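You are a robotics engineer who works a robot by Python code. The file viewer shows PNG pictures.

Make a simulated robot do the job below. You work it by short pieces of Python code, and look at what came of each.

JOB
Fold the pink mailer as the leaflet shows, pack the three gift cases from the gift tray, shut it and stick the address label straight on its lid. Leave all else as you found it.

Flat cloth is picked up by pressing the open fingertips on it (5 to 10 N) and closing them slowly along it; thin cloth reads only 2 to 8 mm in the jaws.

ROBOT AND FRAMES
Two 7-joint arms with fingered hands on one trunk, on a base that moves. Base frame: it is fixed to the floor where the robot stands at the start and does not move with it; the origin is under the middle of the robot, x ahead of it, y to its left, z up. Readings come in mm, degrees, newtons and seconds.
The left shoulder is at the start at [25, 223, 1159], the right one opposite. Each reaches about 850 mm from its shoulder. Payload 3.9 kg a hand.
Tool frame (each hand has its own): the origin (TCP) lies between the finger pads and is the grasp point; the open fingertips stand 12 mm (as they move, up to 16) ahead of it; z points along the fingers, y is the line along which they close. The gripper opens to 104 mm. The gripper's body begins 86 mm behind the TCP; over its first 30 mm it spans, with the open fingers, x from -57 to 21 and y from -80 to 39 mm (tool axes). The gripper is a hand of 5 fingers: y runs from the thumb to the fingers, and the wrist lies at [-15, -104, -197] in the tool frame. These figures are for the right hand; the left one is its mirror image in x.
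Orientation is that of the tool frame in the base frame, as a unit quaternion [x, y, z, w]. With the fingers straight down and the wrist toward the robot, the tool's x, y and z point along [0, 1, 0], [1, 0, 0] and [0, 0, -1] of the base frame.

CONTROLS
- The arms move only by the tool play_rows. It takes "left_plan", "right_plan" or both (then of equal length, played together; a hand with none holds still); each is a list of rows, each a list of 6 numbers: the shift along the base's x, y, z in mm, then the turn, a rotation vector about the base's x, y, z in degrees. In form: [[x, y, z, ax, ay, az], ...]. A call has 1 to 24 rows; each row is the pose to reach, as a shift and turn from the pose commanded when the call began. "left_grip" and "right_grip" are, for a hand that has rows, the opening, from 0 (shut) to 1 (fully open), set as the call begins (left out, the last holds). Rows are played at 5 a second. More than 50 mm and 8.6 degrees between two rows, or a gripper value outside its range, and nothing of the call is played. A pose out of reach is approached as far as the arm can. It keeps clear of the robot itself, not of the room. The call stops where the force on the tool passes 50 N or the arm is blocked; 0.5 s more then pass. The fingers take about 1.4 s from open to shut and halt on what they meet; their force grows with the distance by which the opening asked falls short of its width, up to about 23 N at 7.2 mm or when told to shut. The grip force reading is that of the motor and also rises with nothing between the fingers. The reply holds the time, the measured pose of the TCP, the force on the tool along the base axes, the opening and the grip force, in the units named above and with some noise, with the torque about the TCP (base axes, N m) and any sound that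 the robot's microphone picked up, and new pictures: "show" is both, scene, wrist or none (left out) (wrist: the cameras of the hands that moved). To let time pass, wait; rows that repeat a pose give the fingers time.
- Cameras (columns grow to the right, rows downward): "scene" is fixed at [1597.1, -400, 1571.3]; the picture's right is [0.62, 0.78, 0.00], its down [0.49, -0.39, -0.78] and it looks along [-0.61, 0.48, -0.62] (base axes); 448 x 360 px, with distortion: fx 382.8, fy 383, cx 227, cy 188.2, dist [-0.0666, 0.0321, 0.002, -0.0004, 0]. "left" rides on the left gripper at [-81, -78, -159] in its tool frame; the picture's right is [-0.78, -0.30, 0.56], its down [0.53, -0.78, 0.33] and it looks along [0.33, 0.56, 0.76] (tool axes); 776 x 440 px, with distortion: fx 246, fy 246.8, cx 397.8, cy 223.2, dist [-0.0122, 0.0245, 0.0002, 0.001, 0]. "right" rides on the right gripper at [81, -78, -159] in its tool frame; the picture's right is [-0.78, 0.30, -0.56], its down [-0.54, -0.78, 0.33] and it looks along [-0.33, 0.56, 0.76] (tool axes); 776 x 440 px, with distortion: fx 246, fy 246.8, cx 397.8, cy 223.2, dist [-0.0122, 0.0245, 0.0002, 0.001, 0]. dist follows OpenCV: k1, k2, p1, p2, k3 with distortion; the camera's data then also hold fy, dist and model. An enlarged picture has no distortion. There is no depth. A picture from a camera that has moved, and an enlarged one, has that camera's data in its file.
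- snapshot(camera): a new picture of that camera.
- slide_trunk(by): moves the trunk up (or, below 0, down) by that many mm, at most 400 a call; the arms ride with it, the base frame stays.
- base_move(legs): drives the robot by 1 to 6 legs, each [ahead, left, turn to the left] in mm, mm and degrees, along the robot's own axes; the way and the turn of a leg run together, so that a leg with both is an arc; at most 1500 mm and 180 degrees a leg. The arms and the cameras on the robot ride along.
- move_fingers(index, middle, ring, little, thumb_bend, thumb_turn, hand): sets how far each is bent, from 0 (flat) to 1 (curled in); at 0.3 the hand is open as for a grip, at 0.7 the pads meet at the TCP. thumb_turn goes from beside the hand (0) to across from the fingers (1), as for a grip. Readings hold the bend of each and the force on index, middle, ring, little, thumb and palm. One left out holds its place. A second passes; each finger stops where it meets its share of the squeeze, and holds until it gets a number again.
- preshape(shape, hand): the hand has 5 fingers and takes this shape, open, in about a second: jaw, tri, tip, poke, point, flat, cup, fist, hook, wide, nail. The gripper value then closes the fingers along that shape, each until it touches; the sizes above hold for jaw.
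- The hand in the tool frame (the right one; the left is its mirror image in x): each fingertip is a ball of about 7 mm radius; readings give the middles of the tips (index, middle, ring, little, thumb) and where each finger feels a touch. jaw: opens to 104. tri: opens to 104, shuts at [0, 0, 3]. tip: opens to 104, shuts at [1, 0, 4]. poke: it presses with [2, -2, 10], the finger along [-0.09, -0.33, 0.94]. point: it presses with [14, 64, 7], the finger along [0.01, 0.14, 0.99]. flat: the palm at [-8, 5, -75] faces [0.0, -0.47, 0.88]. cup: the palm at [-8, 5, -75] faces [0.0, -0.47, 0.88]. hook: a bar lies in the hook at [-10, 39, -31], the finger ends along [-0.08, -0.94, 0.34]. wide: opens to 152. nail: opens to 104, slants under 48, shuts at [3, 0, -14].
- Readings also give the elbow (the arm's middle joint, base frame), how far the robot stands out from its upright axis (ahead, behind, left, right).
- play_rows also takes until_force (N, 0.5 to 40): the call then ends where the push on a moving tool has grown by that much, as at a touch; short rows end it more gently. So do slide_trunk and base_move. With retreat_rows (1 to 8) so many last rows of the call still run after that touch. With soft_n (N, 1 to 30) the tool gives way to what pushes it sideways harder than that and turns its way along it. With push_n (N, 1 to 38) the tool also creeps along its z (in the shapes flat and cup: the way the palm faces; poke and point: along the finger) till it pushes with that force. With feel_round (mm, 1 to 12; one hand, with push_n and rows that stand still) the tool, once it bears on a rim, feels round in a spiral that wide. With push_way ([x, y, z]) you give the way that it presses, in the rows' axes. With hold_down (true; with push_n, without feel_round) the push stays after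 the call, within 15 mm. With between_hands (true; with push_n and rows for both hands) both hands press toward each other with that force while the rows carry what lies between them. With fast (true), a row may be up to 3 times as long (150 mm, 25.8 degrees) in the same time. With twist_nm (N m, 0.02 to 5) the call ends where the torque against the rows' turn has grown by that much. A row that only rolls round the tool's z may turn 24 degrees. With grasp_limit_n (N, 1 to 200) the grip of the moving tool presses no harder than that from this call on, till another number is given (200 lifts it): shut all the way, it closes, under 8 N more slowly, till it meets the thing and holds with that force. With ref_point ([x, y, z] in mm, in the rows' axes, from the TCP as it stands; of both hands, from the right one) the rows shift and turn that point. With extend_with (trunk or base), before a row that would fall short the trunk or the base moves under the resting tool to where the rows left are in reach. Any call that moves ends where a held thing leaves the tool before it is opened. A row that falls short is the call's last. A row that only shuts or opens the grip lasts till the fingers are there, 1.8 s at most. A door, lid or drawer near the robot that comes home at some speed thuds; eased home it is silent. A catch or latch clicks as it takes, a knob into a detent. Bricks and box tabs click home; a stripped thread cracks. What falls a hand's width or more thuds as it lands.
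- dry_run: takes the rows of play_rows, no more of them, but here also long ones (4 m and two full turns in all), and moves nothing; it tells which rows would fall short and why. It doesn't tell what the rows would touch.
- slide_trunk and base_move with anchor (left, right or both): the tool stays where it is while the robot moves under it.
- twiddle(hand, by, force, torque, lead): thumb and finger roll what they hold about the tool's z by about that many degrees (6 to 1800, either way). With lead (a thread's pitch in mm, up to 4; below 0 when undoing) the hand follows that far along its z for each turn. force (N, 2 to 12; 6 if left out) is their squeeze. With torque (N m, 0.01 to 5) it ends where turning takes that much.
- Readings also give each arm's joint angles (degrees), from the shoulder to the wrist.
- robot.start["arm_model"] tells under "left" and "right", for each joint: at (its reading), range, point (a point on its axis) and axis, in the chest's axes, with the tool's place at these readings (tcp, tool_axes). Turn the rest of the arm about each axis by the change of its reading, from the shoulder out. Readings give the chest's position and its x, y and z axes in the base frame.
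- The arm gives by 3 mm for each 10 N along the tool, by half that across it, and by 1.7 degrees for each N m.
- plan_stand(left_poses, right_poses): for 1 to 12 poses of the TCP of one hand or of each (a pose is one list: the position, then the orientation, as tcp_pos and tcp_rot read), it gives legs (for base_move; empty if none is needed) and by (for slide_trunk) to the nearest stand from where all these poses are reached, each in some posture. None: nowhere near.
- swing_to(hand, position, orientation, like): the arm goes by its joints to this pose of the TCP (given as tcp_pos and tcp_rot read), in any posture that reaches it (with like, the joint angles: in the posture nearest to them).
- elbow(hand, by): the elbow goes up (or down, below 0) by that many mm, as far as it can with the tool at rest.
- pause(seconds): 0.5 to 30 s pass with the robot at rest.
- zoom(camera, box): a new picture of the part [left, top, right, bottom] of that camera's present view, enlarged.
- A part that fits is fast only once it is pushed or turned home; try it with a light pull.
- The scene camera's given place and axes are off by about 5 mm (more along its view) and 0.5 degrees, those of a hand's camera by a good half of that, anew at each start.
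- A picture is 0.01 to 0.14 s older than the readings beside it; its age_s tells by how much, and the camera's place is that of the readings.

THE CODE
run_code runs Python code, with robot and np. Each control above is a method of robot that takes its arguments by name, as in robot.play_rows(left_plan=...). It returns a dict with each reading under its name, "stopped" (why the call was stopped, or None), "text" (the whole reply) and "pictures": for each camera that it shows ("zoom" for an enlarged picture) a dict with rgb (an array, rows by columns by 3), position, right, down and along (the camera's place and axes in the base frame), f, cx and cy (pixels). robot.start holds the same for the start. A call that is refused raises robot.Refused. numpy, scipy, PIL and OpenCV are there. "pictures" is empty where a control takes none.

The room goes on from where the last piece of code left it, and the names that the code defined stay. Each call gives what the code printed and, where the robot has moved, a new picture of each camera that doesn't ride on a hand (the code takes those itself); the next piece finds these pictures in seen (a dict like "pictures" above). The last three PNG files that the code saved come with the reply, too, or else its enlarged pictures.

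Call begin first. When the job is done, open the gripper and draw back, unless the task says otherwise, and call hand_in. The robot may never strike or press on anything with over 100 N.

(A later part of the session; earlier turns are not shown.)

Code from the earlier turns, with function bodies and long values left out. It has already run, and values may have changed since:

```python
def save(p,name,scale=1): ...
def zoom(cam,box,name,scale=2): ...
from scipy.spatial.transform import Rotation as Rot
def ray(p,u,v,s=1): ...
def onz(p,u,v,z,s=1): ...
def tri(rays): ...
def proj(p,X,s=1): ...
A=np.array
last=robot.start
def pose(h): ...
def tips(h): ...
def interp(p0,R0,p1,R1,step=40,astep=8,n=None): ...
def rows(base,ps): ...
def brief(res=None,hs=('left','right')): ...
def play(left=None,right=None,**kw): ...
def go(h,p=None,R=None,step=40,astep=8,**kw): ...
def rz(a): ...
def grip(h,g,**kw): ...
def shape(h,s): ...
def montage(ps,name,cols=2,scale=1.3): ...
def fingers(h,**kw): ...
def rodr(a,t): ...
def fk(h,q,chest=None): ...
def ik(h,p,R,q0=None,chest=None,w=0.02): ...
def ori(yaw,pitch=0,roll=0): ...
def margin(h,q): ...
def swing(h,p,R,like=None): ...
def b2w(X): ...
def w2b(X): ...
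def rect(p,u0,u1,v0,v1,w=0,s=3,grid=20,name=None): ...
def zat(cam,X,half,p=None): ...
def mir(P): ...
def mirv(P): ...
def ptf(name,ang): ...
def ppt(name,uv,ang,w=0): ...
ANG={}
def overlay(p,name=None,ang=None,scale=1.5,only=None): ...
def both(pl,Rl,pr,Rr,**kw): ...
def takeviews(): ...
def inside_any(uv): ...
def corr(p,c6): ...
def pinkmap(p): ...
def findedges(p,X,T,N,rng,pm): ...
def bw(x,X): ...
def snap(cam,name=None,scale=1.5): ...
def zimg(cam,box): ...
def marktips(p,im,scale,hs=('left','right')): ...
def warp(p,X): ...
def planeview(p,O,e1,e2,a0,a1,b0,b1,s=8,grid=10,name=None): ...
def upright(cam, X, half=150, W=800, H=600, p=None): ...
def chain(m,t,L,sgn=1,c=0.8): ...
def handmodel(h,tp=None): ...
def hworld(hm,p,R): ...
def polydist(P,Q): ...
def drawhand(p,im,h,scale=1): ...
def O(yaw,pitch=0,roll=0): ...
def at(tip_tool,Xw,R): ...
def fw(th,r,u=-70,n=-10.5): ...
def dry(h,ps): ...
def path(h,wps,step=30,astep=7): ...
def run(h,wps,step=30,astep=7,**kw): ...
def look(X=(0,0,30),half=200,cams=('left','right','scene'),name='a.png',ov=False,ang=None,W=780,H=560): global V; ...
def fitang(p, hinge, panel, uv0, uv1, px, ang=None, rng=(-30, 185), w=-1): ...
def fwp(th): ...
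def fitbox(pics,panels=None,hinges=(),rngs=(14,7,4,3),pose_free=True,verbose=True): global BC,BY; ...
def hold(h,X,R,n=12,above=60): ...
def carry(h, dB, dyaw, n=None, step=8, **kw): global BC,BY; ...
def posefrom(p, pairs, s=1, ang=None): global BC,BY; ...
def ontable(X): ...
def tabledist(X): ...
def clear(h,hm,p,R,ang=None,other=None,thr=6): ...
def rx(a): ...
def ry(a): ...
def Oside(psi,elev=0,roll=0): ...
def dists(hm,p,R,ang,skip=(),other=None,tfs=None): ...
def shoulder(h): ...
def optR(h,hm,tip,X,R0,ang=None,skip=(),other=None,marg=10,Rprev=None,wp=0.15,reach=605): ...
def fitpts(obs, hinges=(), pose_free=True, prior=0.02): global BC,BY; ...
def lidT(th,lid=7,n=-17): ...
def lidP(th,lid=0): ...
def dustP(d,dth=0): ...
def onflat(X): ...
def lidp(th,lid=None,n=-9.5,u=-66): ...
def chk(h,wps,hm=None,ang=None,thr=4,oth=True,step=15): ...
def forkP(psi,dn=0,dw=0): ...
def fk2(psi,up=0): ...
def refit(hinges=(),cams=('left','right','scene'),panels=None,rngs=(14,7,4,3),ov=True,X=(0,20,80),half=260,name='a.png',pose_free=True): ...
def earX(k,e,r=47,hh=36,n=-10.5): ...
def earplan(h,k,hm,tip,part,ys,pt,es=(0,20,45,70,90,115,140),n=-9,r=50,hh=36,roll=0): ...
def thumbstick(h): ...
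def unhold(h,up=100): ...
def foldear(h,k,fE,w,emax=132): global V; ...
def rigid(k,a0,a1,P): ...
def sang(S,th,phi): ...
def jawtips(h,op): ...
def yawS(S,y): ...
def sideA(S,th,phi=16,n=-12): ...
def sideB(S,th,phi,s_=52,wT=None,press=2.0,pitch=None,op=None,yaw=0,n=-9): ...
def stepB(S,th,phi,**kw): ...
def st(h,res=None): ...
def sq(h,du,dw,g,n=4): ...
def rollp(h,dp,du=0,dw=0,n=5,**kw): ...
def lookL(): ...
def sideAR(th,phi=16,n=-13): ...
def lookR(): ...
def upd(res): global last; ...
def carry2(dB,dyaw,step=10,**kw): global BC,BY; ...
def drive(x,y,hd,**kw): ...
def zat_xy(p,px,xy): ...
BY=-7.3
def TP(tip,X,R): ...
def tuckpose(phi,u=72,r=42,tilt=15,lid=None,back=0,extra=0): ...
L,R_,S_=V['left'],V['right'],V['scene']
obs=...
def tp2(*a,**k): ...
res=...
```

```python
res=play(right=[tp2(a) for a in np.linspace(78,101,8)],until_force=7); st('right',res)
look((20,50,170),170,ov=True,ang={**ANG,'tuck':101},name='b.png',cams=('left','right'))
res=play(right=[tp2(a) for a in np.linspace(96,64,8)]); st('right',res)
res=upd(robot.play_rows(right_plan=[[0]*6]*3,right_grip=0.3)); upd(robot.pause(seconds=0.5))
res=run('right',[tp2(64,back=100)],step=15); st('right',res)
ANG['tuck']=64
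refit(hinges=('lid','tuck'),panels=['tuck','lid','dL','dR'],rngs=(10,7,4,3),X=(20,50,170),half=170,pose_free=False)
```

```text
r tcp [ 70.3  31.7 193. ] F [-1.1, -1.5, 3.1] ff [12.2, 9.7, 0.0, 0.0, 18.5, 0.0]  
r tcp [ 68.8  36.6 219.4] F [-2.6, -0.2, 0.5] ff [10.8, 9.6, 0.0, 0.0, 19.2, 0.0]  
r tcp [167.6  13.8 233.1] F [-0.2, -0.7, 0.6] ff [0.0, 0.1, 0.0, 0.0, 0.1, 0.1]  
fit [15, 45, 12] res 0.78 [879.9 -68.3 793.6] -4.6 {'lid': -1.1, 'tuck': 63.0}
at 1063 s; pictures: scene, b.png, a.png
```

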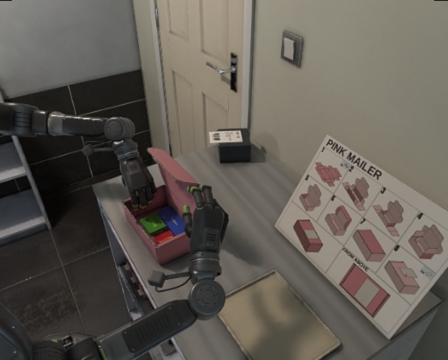

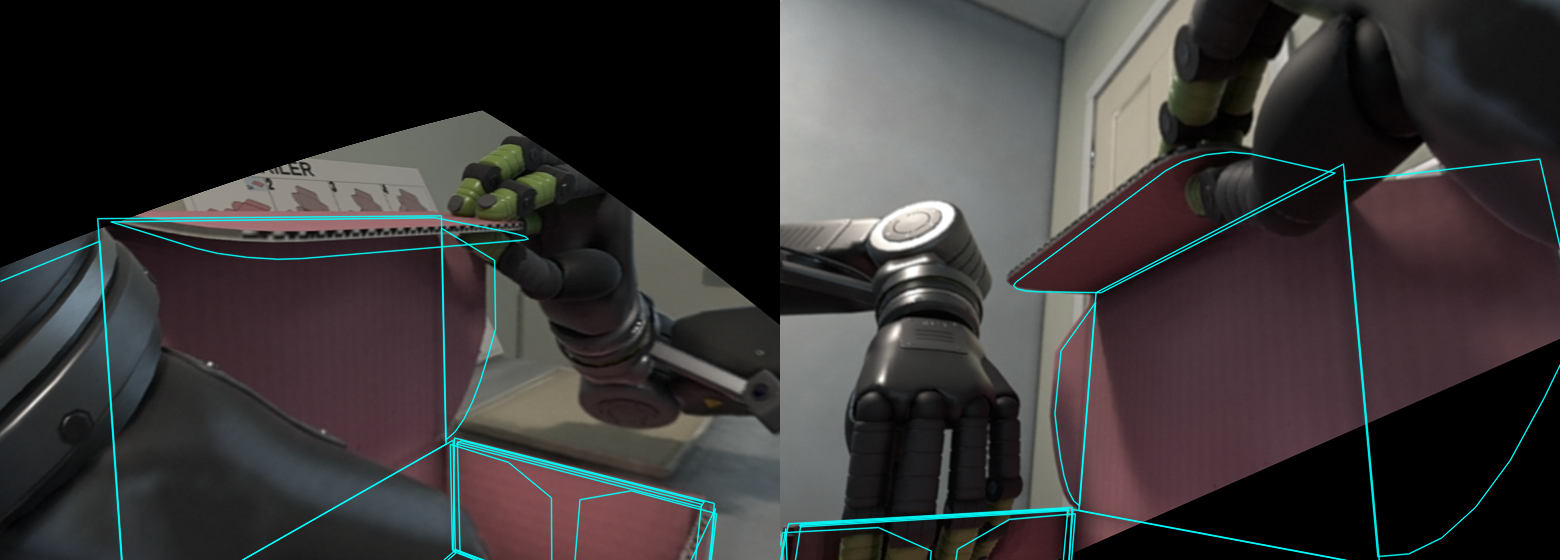

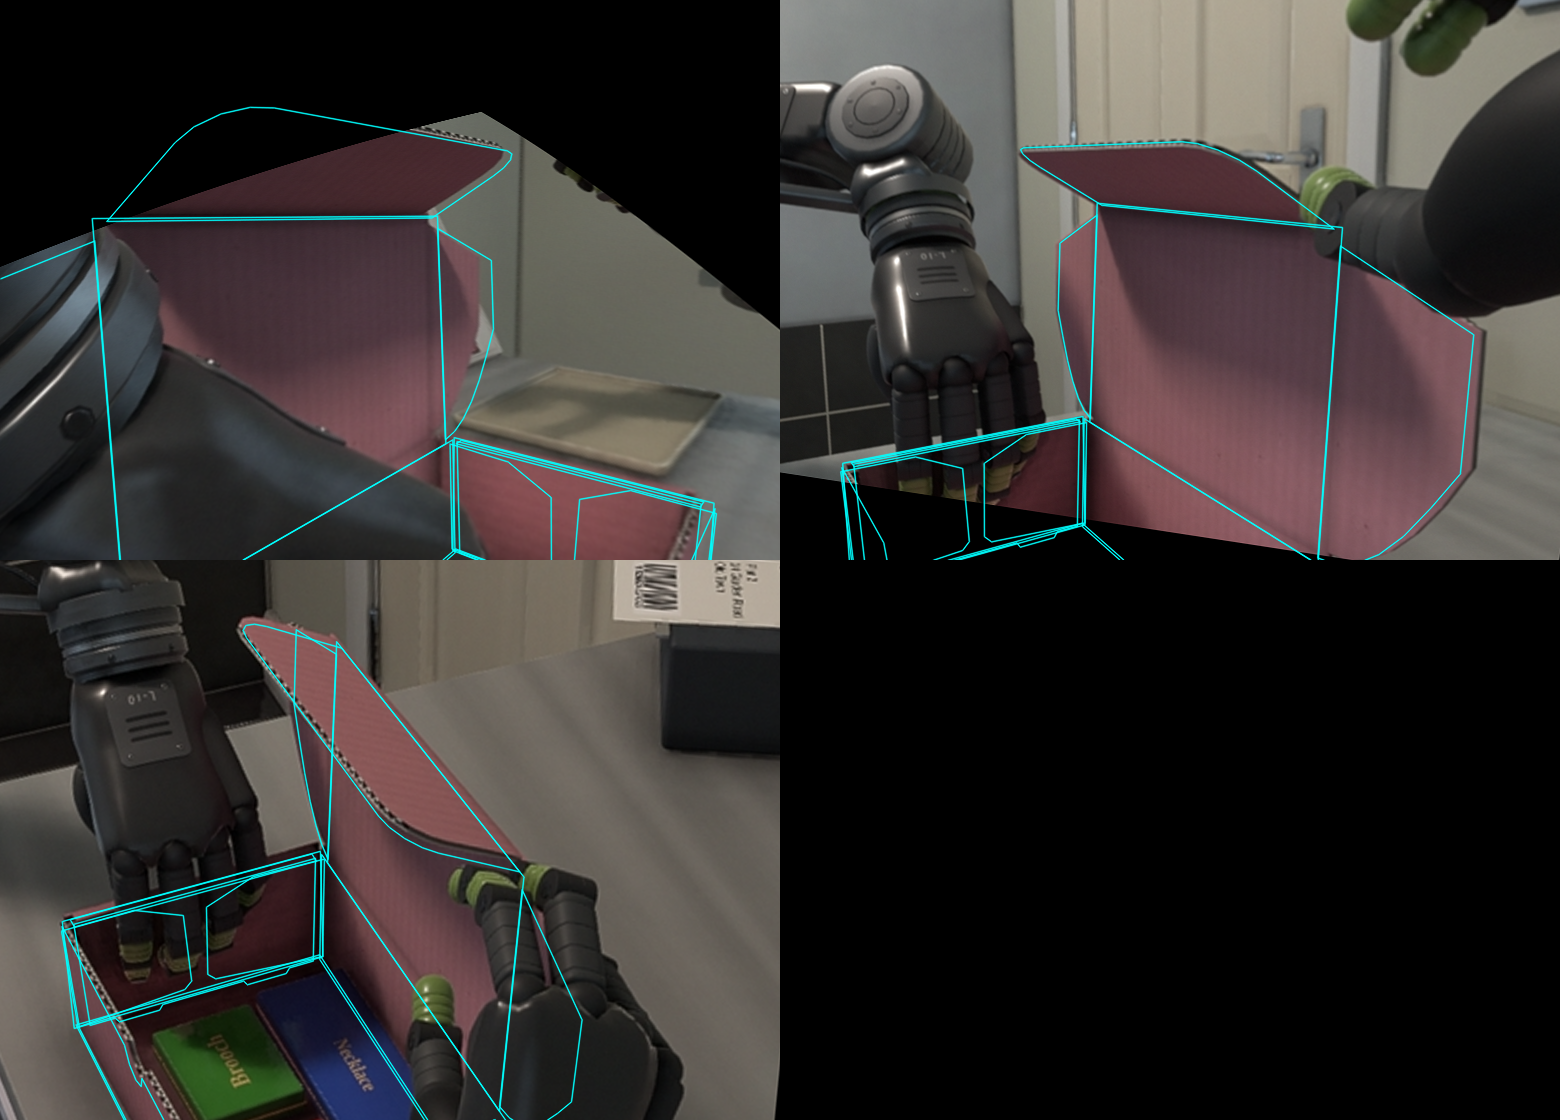

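```python
refit(hinges=('lid','tuck','dR'),panels=['tuck','lid','dL','dR','back','oR','oL'],rngs=(10,7,4,3),ov=False)
go('right',b2w([230,30,220]),pose('right')[1])
shape('right','point'); upd(robot.pause(seconds=2)); ti=A(last['right_fingertips'][0]); print(last['right_fingertips'])
def flapX(side,th,r=45,s=82,off=9,lid=None):
    k='dR' if side>0 else 'dL'; ang={**ANG,k:th}
    if lid is not None: ang['lid']=lid
    return ppt(k,[side*(96.5+r),135.5+s],ang,-1-off+1)+[0,0,2]
def Rside(side,psi,el,roll=0):
    # fingers point inward (-side*u), index on top; psi>0 turns them toward +v; el>0 points them down
    M=A([[0,0,1],[0,1,0],[-1,0,0.]]).T if side>0 else A([[0,0,-1],[0,1,0],[1,0,0.]]).T
    return rz(BY)*rz(-side*psi)*ry(-side*el)*rx(roll)*Rot.from_matrix(M)
hm=handmodel('right'); oth=(handmodel('left'),*pose('left'))
for th,psi in ((-15,-8),(0,-8),(20,-3),(45,8),(70,18),(90,25),(110,32),(128,38)):
    R=Rside(1,psi,20); X=b2w(flapX(1,th)); p=at(ti,X,R)
    print(th,w2b(X),(rz(-BY)*R).apply([0,0,1]),clear('right',hm,p,R,{'dR':max(th,0)},oth,thr=10)); dry('right',[(p,R)])
```

```text
fit [23, 53, 16] res 0.48 [877.3 -62.5 793.6] -4.6 {'lid': 1.3, 'tuck': 60.6, 'dR': -4.0}
[[14.0, 63.4, 0.4], [-9.2, -6.3, -57.8], [-24.9, -10.4, -62.9], [-37.0, -10.3, -66.7], [17.7, 30.9, -27.1]]
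-15 [137.9  89.4 151.6] [-0.9 -0.1 -0.3] thumb/dR:5
every row is in reach
0 [141.5  78.  151.8] [-0.9 -0.1 -0.3] indexM/dR:2 index/dR:0
every row is in reach
20 [141.5  62.1 151.9] [-0.9 -0.  -0.3] indexM/dR:6 index/dR:0
every row is in reach
45 [134.   43.8 152.2] [-0.9  0.1 -0.3] index/dR:0
every row is in reach
70 [119.4  30.4 152.3] [-0.9  0.3 -0.3] index/dR:0
every row is in reach
90 [104.5  25.  152.4] [-0.9  0.4 -0.3] index/dR:0
every row is in reach
110 [ 88.6  25.  152.4] [-0.8  0.5 -0.3] index/dR:0
every row is in reach
128 [ 75.1  29.6 152.3] [-0.7  0.6 -0.3] index/dR:0
every row is in reach
at 1068 s; pictures: scene, 1284_zoom.png
```

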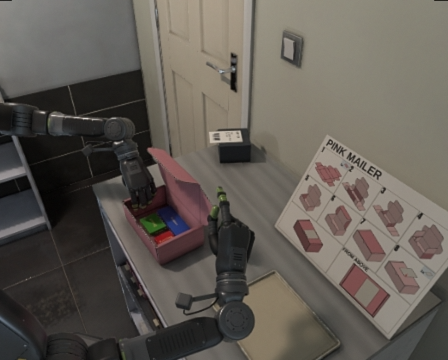

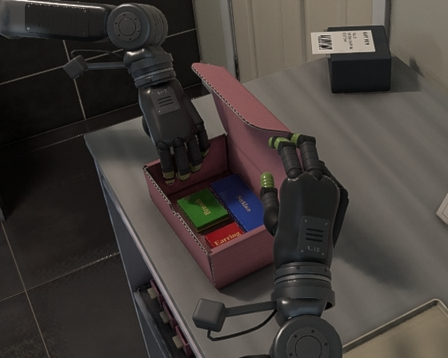

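```python
R0=Rside(1,-8,20); X0=flapX(1,-15)
chk('right',[(at(ti,b2w(X0+[70,0,0]),R0),R0)])
run('right',[(at(ti,b2w(X0+[70,0,0]),R0),R0)]); upd(robot.pause(seconds=0.5))
look((20,20,110),190,ov=True)
```

```text
every row is in reach
at 1071 s; pictures: scene, a.png
```

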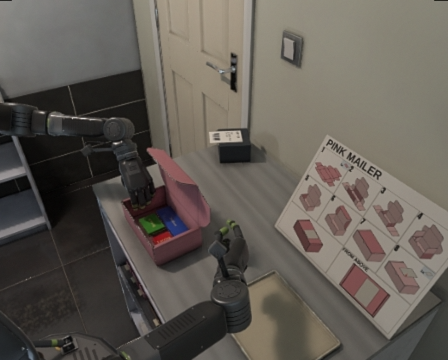

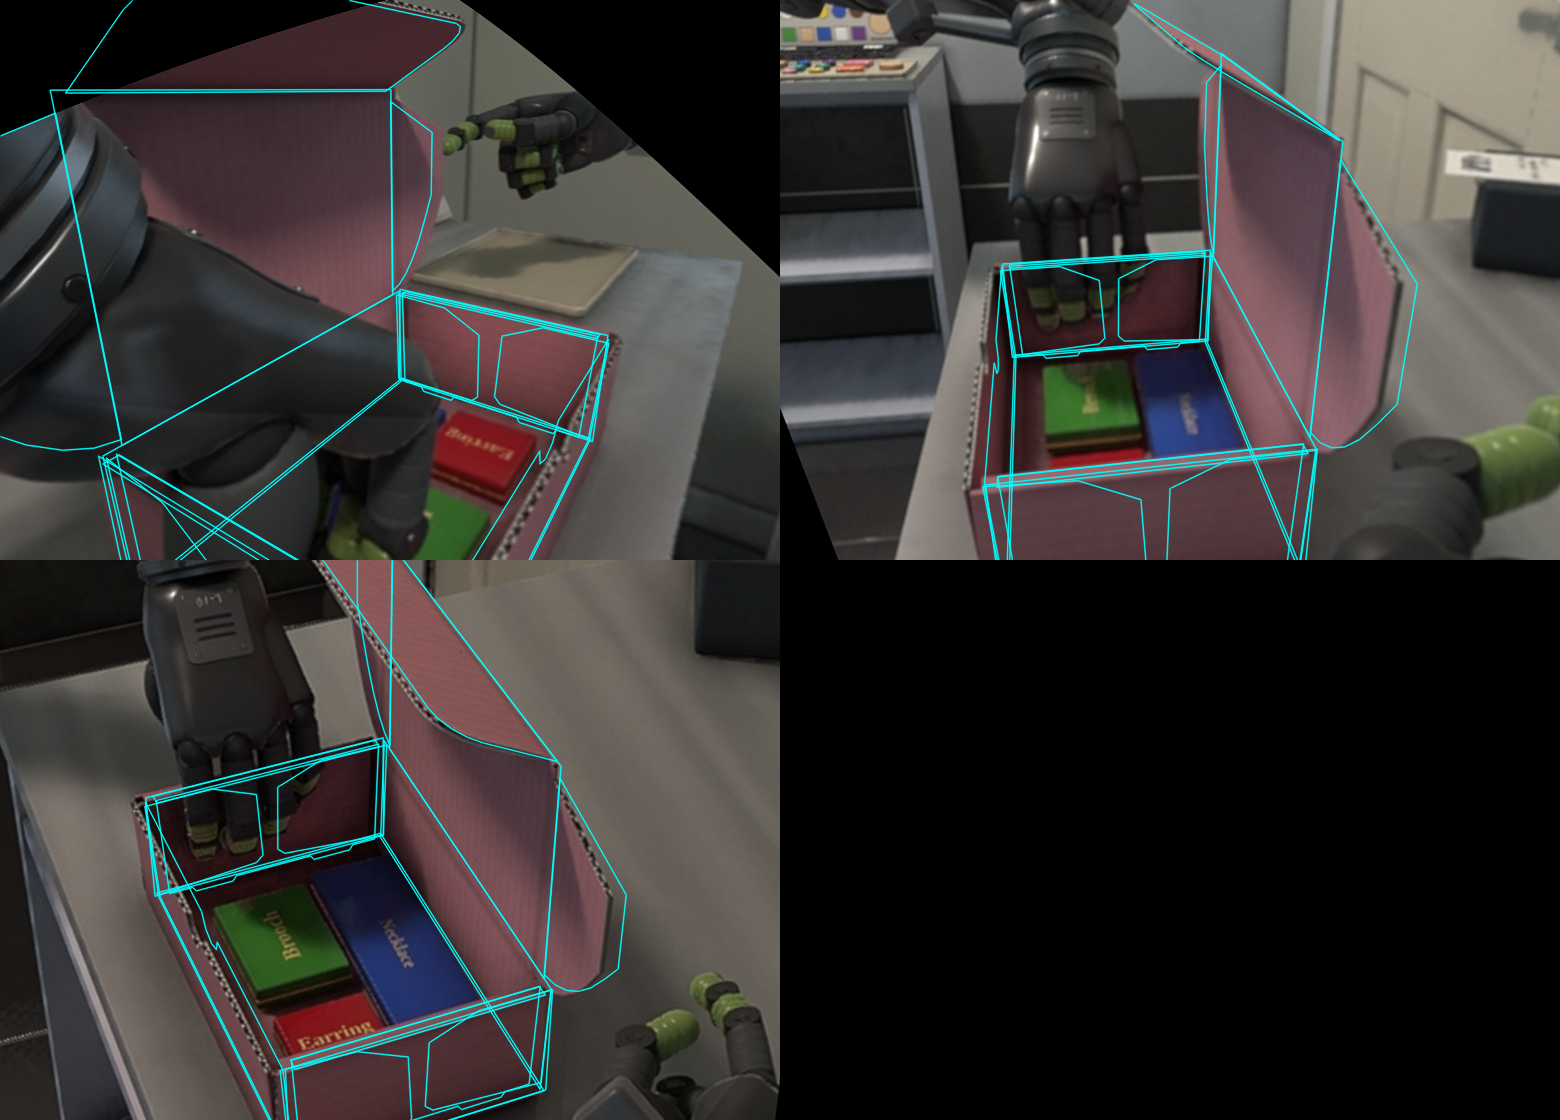

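```python
L,R_,S_=V['left'],V['right'],V['scene']
obs=[(L,(617,338),'front',(105,-134.7)),(R_,(186,490),'front',(105,-134.7)),(S_,(273,514),'front',(105,-134.7)),(S_,(134,241),'front',(-105,-134.7)),(R_,(212,268),'front',(-105,-134.7)),
(L,(393,88),'lid',(97.3,265.3)),(S_,(556,203),'lid',(97.3,265.3)),(R_,(561,141),'lid',(97.3,265.3)),(L,(442,128),'dR',(156.8,237)),(R_,(618,280),'dR',(156.8,237)),(S_,(611,334),'dR',(156.8,237)),(S_,(377,182),'back',(-104,135.5)),(L,(402,290),'back',(104,135.5))]
fitpts(obs,hinges=('lid','dR','front'),prior=0.1)
montage([{'rgb':overlay(V[c],scale=1)} for c in ('left','right','scene')],'a.png',2,1)
```

```text
res [1.9 1.9 0.7 2.  0.2 0.9 1.5 0.9 3.1 1.6 1.7 0.4 1.6] [876.9 -66.2 793.6] -4.4 {'lid': 0.4, 'dR': 1.0, 'front': 85.9}
at 1071 s; pictures: a.png
```

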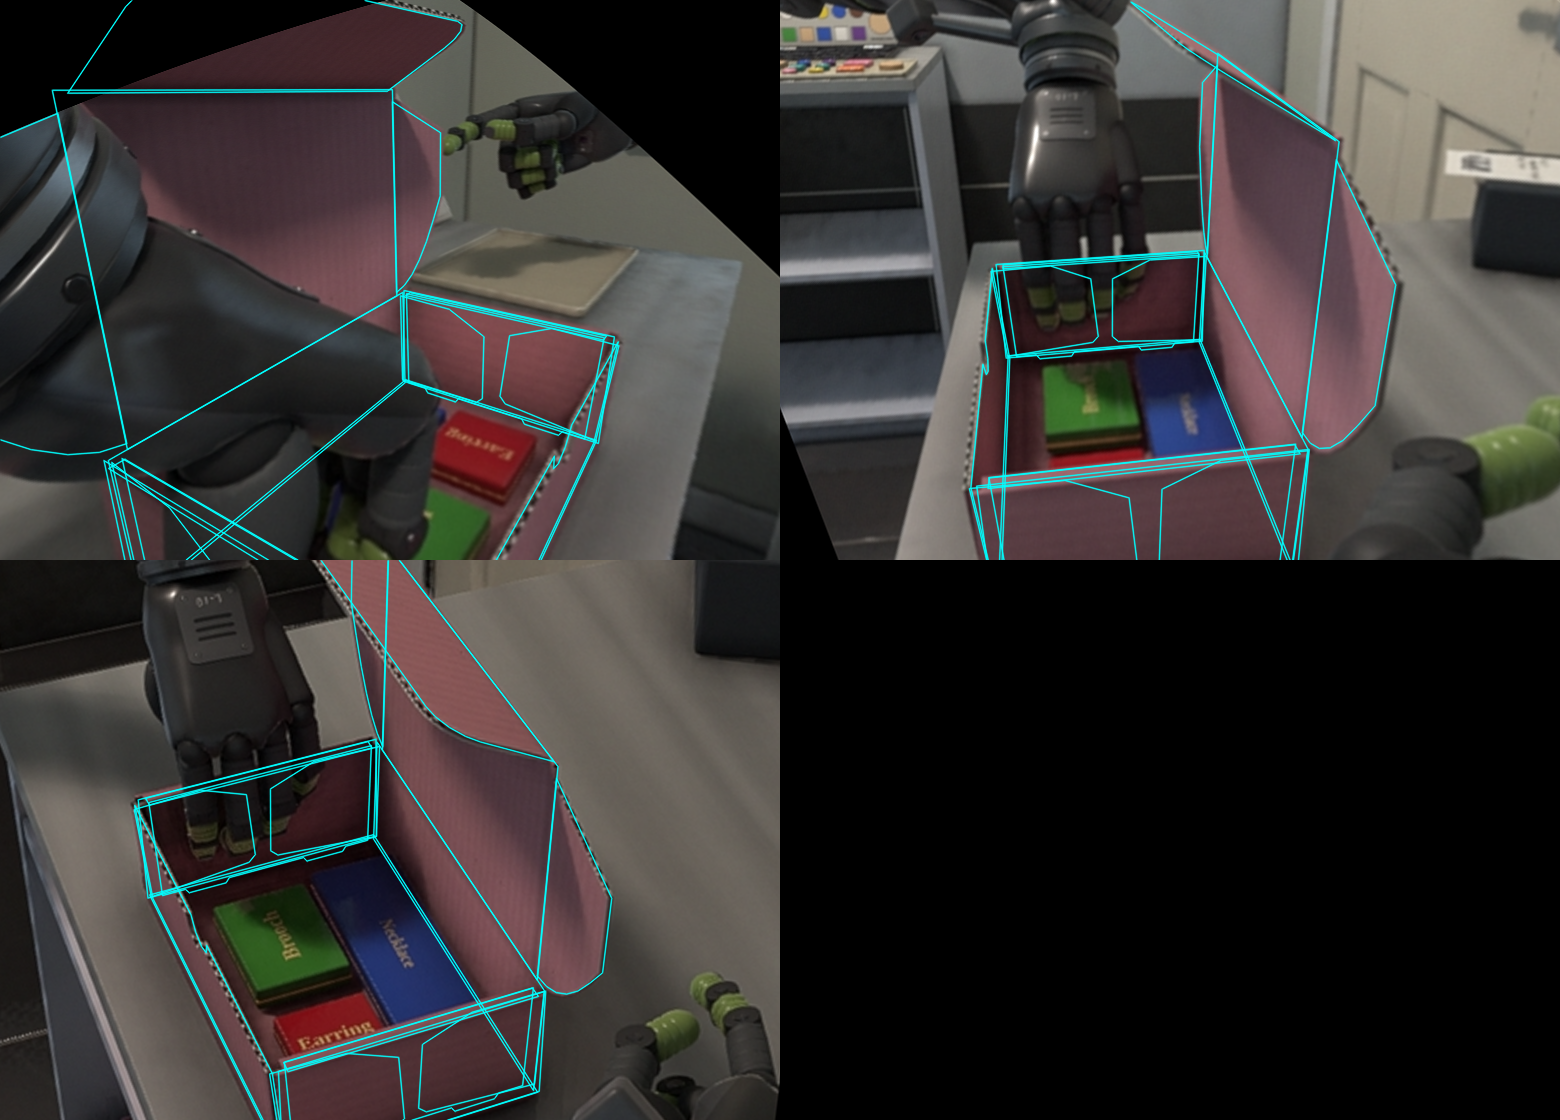

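```python
TH=[-15,0,20,45,70,90,110,135]; PS=[-8,-8,-3,8,18,25,32,40]
def fpose(side,th,tip,r=45,s=74,lid=None,dX=(0,0,0)):
    R=Rside(side,np.interp(th,TH,PS),20); return at(tip,b2w(flapX(side,th,r,s,lid=lid)+dX),R),R
res=run('right',[fpose(1,-12,ti,dX=(25,0,0)),fpose(1,-12,ti)],step=12,until_force=3); st('right',res)
res=play(right=[fpose(1,a,ti,lid=np.interp(a,[0,30,60,90],[0,6,5,0])) for a in np.arange(-6,60.1,6)],until_force=6); st('right',res); st('left')
look((40,20,130),170,ov=True,ang={**ANG,'dR':60,'lid':5})
```

```text
r tcp [151.1  23.4 129.9] F [0.0, -0.3, 0.1] ff [0.0, 0.0, 0.1, 0.1, 0.1, 0.0]  
r tcp [116.7 -30.8 130.7] F [3.1, 0.9, 2.0] ff [2.9, 0.0, 0.0, 0.0, 0.0, 0.0]  
l tcp [-104.1  -30.    36.5] F [-3.1, -1.4, 9.2] ff [12.6, 1.7, 2.0, 4.0, 21.9, 0.0]
at 1078 s; pictures: scene, a.png
```

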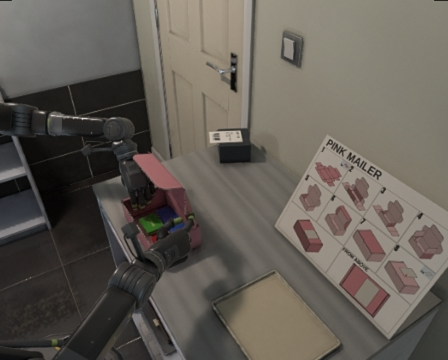

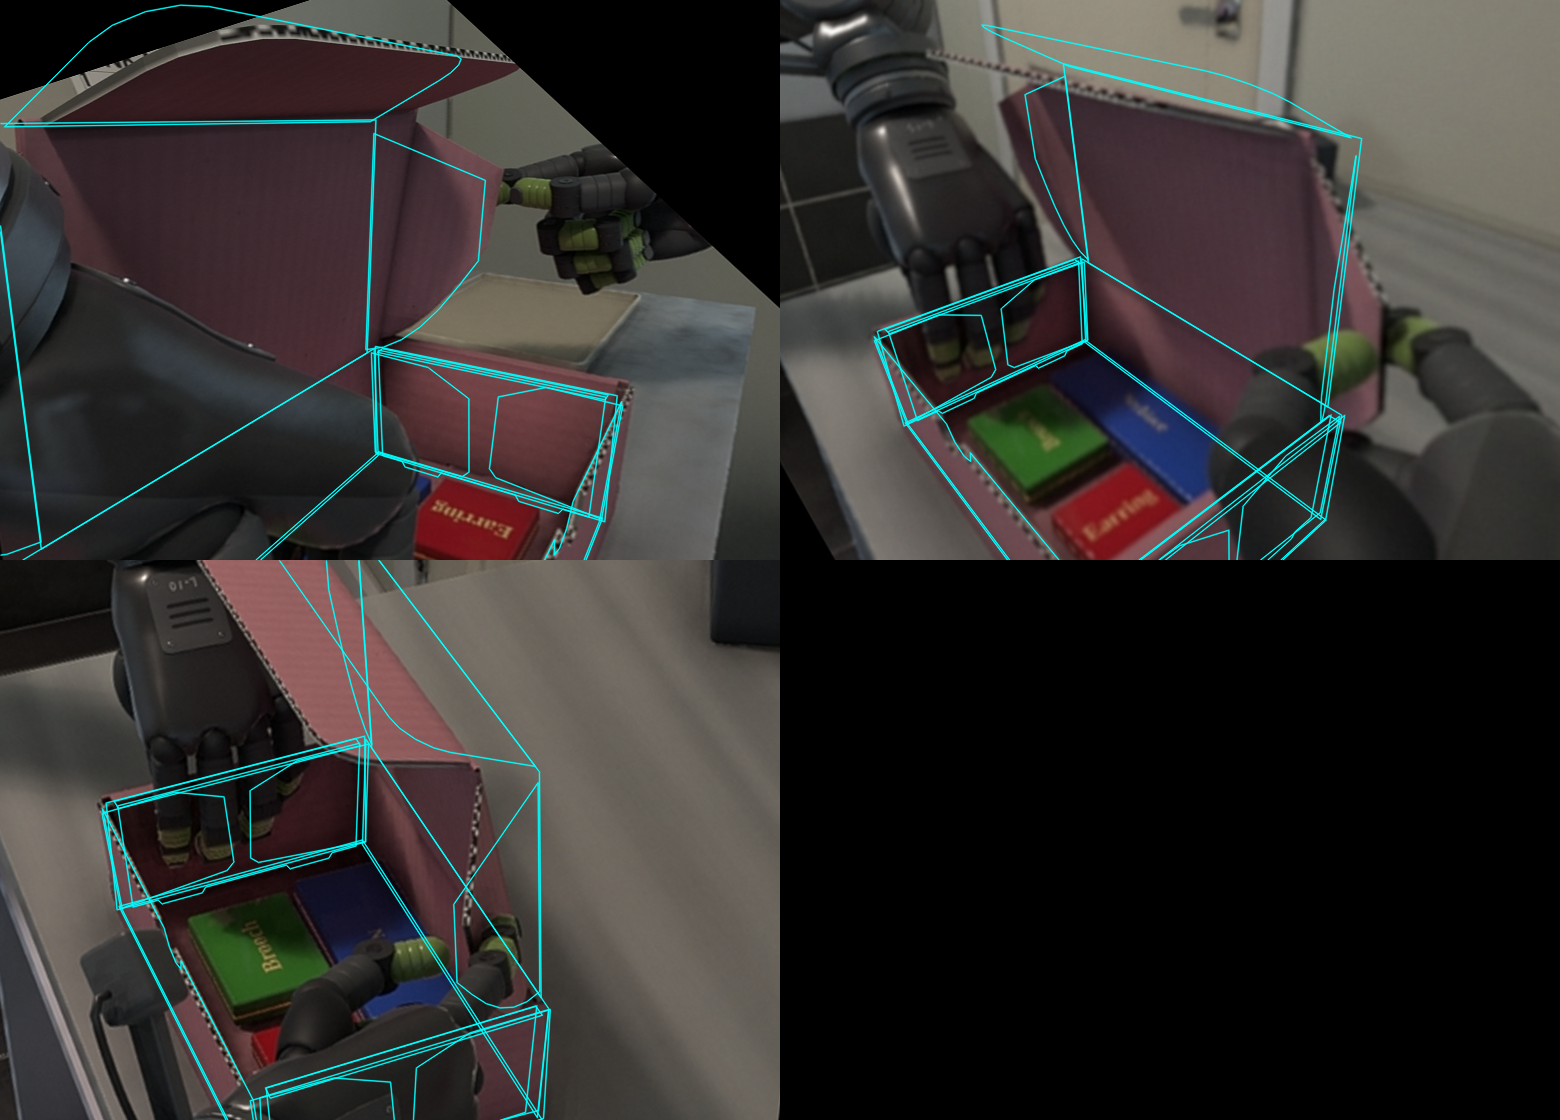

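```python
for a0 in (60,80):
    res=play(right=[fpose(1,a,ti,lid=np.interp(a,[0,30,60,90],[0,6,5,0])) for a in np.arange(a0+4,a0+20.1,4)],until_force=5); st('right',res); st('left')
    if res['stopped']: break
look((40,20,130),170,ov=True,ang={**ANG,'dR':100,'lid':0})
```

```text
r tcp [ 94.2 -34.2 131.6] F [2.9, 0.4, 0.7] ff [2.9, 0.0, 0.1, 0.0, 0.0, 0.0]  
l tcp [-103.4  -30.3   37.3] F [-3.7, -1.6, 9.3] ff [12.9, 1.5, 1.7, 3.8, 22.6, 0.0]  
r tcp [ 69.7 -32.5 132.4] F [3.0, 0.8, 0.5] ff [2.5, 0.0, 0.0, 0.0, 0.0, 0.0]  
l tcp [-103.7  -30.2   37.2] F [-2.6, -2.2, 8.5] ff [13.7, 1.4, 1.4, 3.1, 22.4, 0.0]
at 1081 s; pictures: scene, a.png
```

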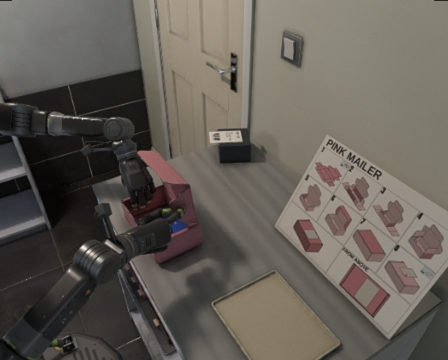

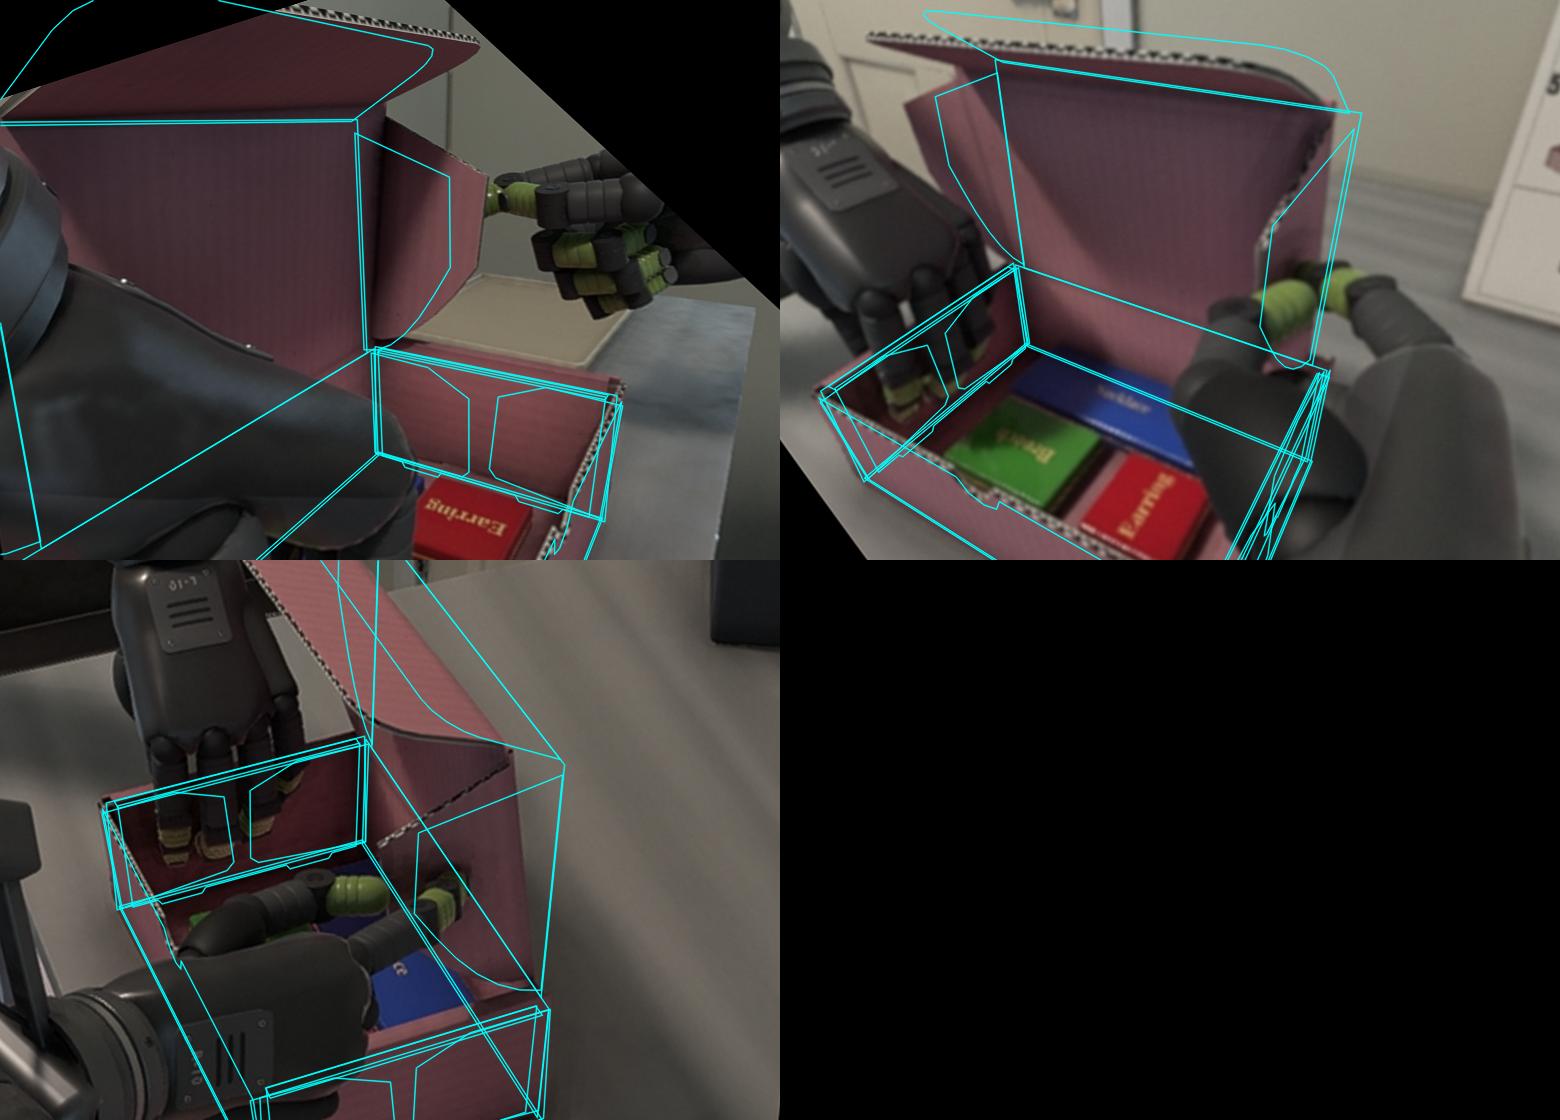

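```python
p,R=pose('right'); run('right',[(p+rz(BY).apply([25,5,0]),R),(p+rz(BY).apply([70,-5,0]),R)],step=8); upd(robot.pause(seconds=0.7))
ANG.update(dR=62,lid=3)
look((40,20,130),170,ov=True)
```

```text
at 1085 s; pictures: scene, a.png
```

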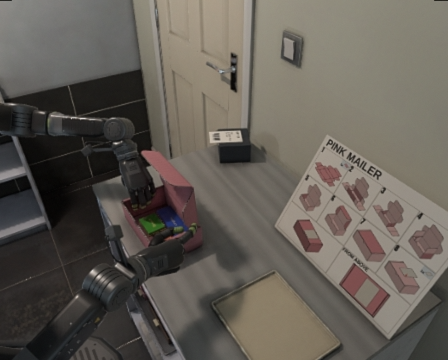

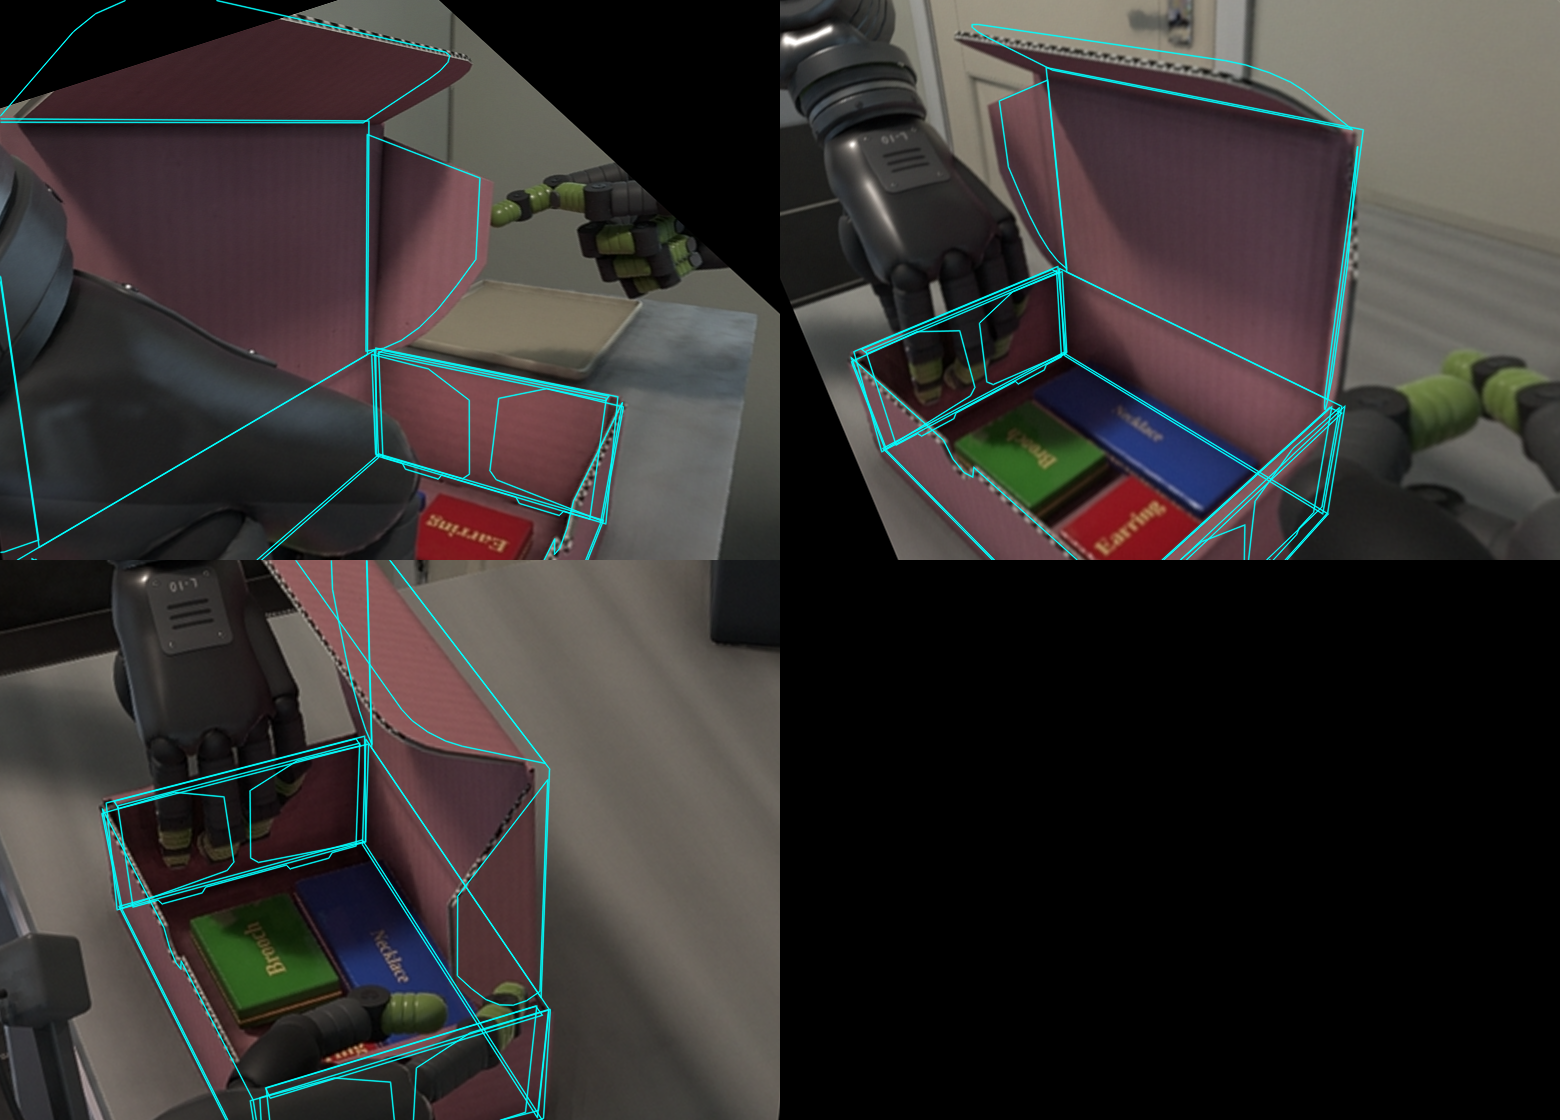

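```python
L,R_,S_=V['left'],V['right'],V['scene']
obs=[(L,(382,123),'lid',(97.3,265.3)),(S_,(531,205),'lid',(97.3,265.3)),(R_,(576,130),'lid',(97.3,265.3)),(L,(493,183),'dR',(156.8,237)),(S_,(451,347),'dR',(156.8,237)),(R_,(573,276),'dR',(156.8,237)),(R_,(209,105),'dL',(-156.8,237))]
fitpts(obs,hinges=('lid','dR'),pose_free=False,prior=0.02)
a0=ANG['dR']
res=run('right',[fpose(1,a0-18,ti,r=47),fpose(1,a0-6,ti,r=47)],step=10,until_force=3); st('right',res)
res=play(right=[fpose(1,a,ti,r=47) for a in np.linspace(a0,124,16)],until_force=6); st('right',res); st('left')
look((40,20,130),170,ov=True,ang={**ANG,'dR':124})
```

```text
res [1.1 3.5 1.8 2.4 1.1 2.  2.3] [876.9 -66.2 793.6] -4.4 {'lid': 6.3, 'dR': 58.3}
r tcp [125.2 -31.2 130.2] F [0.3, -0.5, 0.6] ff [0.0, 0.1, 0.1, 0.0, 0.0, 0.0]  
r tcp [ 42.2 -34.1 126.1] F [1.7, -0.4, 1.0] ff [1.8, 0.1, 0.0, 0.1, 0.0, 0.0]  
l tcp [-104.2  -30.9   36.6] F [-1.9, -0.7, 10.8] ff [14.9, 1.3, 2.6, 2.7, 22.5, 0.0]
at 1091 s; pictures: scene, a.png
```

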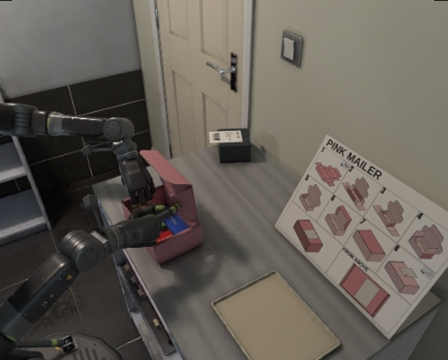

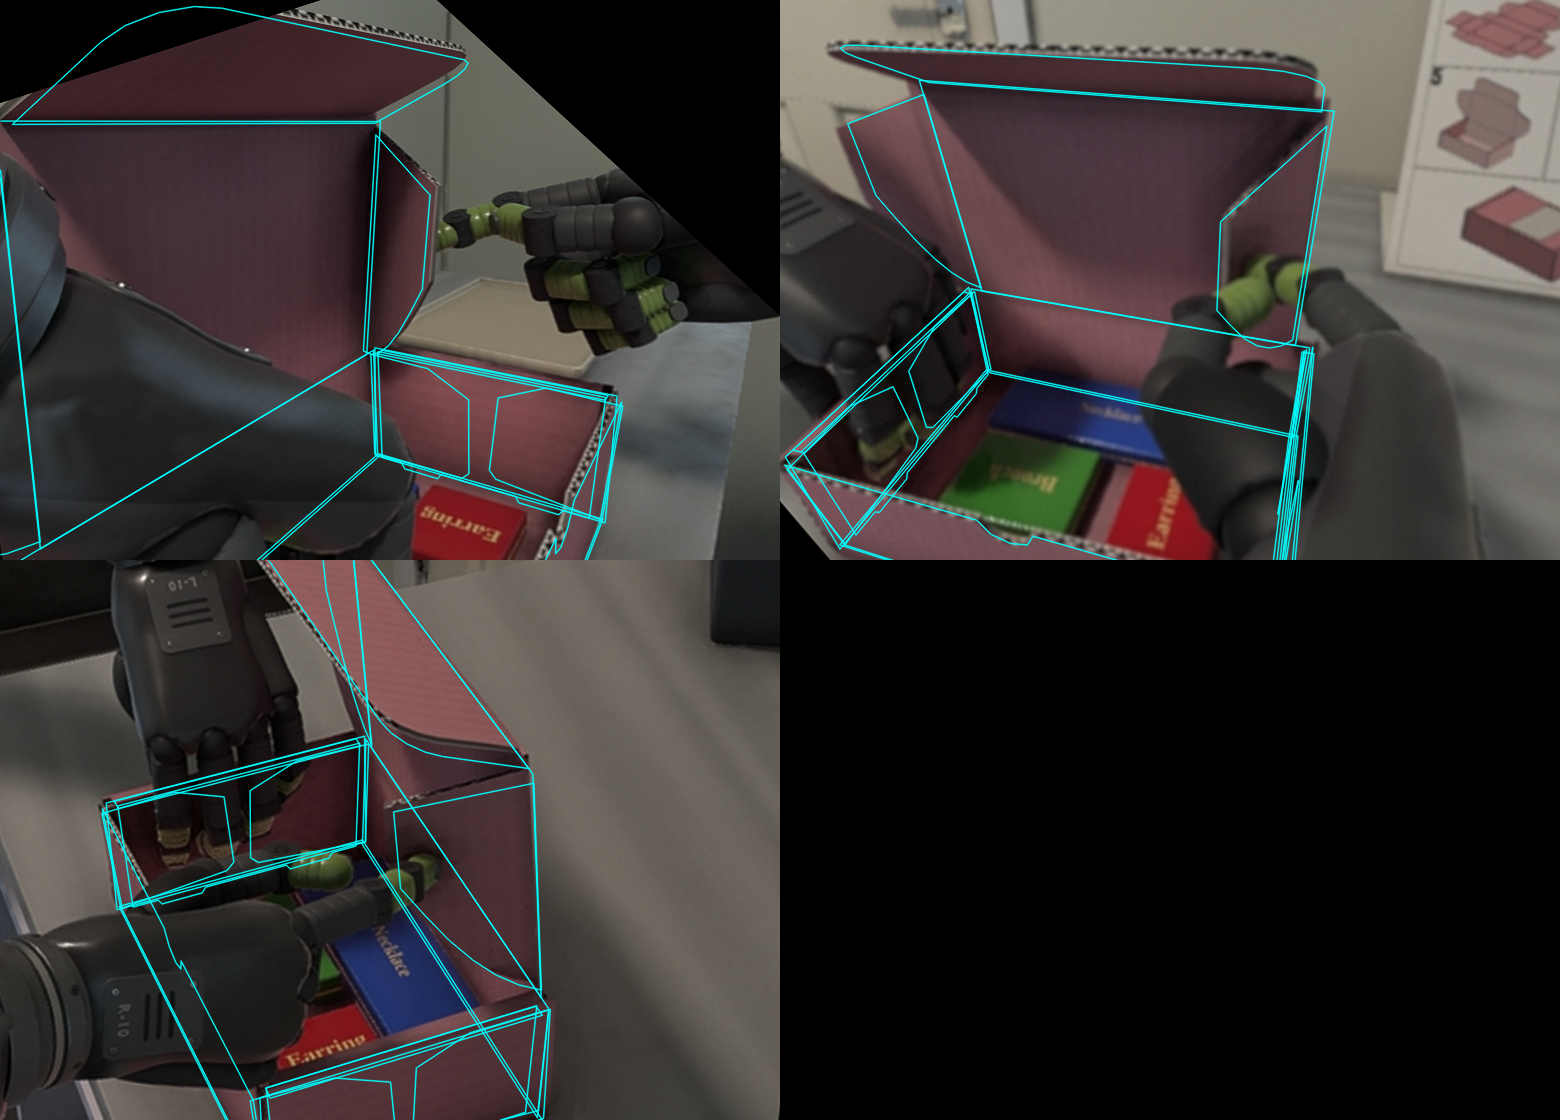

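```python
res=play(right=[fpose(1,a,ti,r=47) for a in np.linspace(118,66,8)]+[fpose(1,66,ti,r=47,dX=(30,-5,0))]); upd(robot.pause(seconds=0.7))
ANG.update(dR=82)
look((40,20,130),170,ov=True)
```

```text
at 1094 s; pictures: scene, a.png
```

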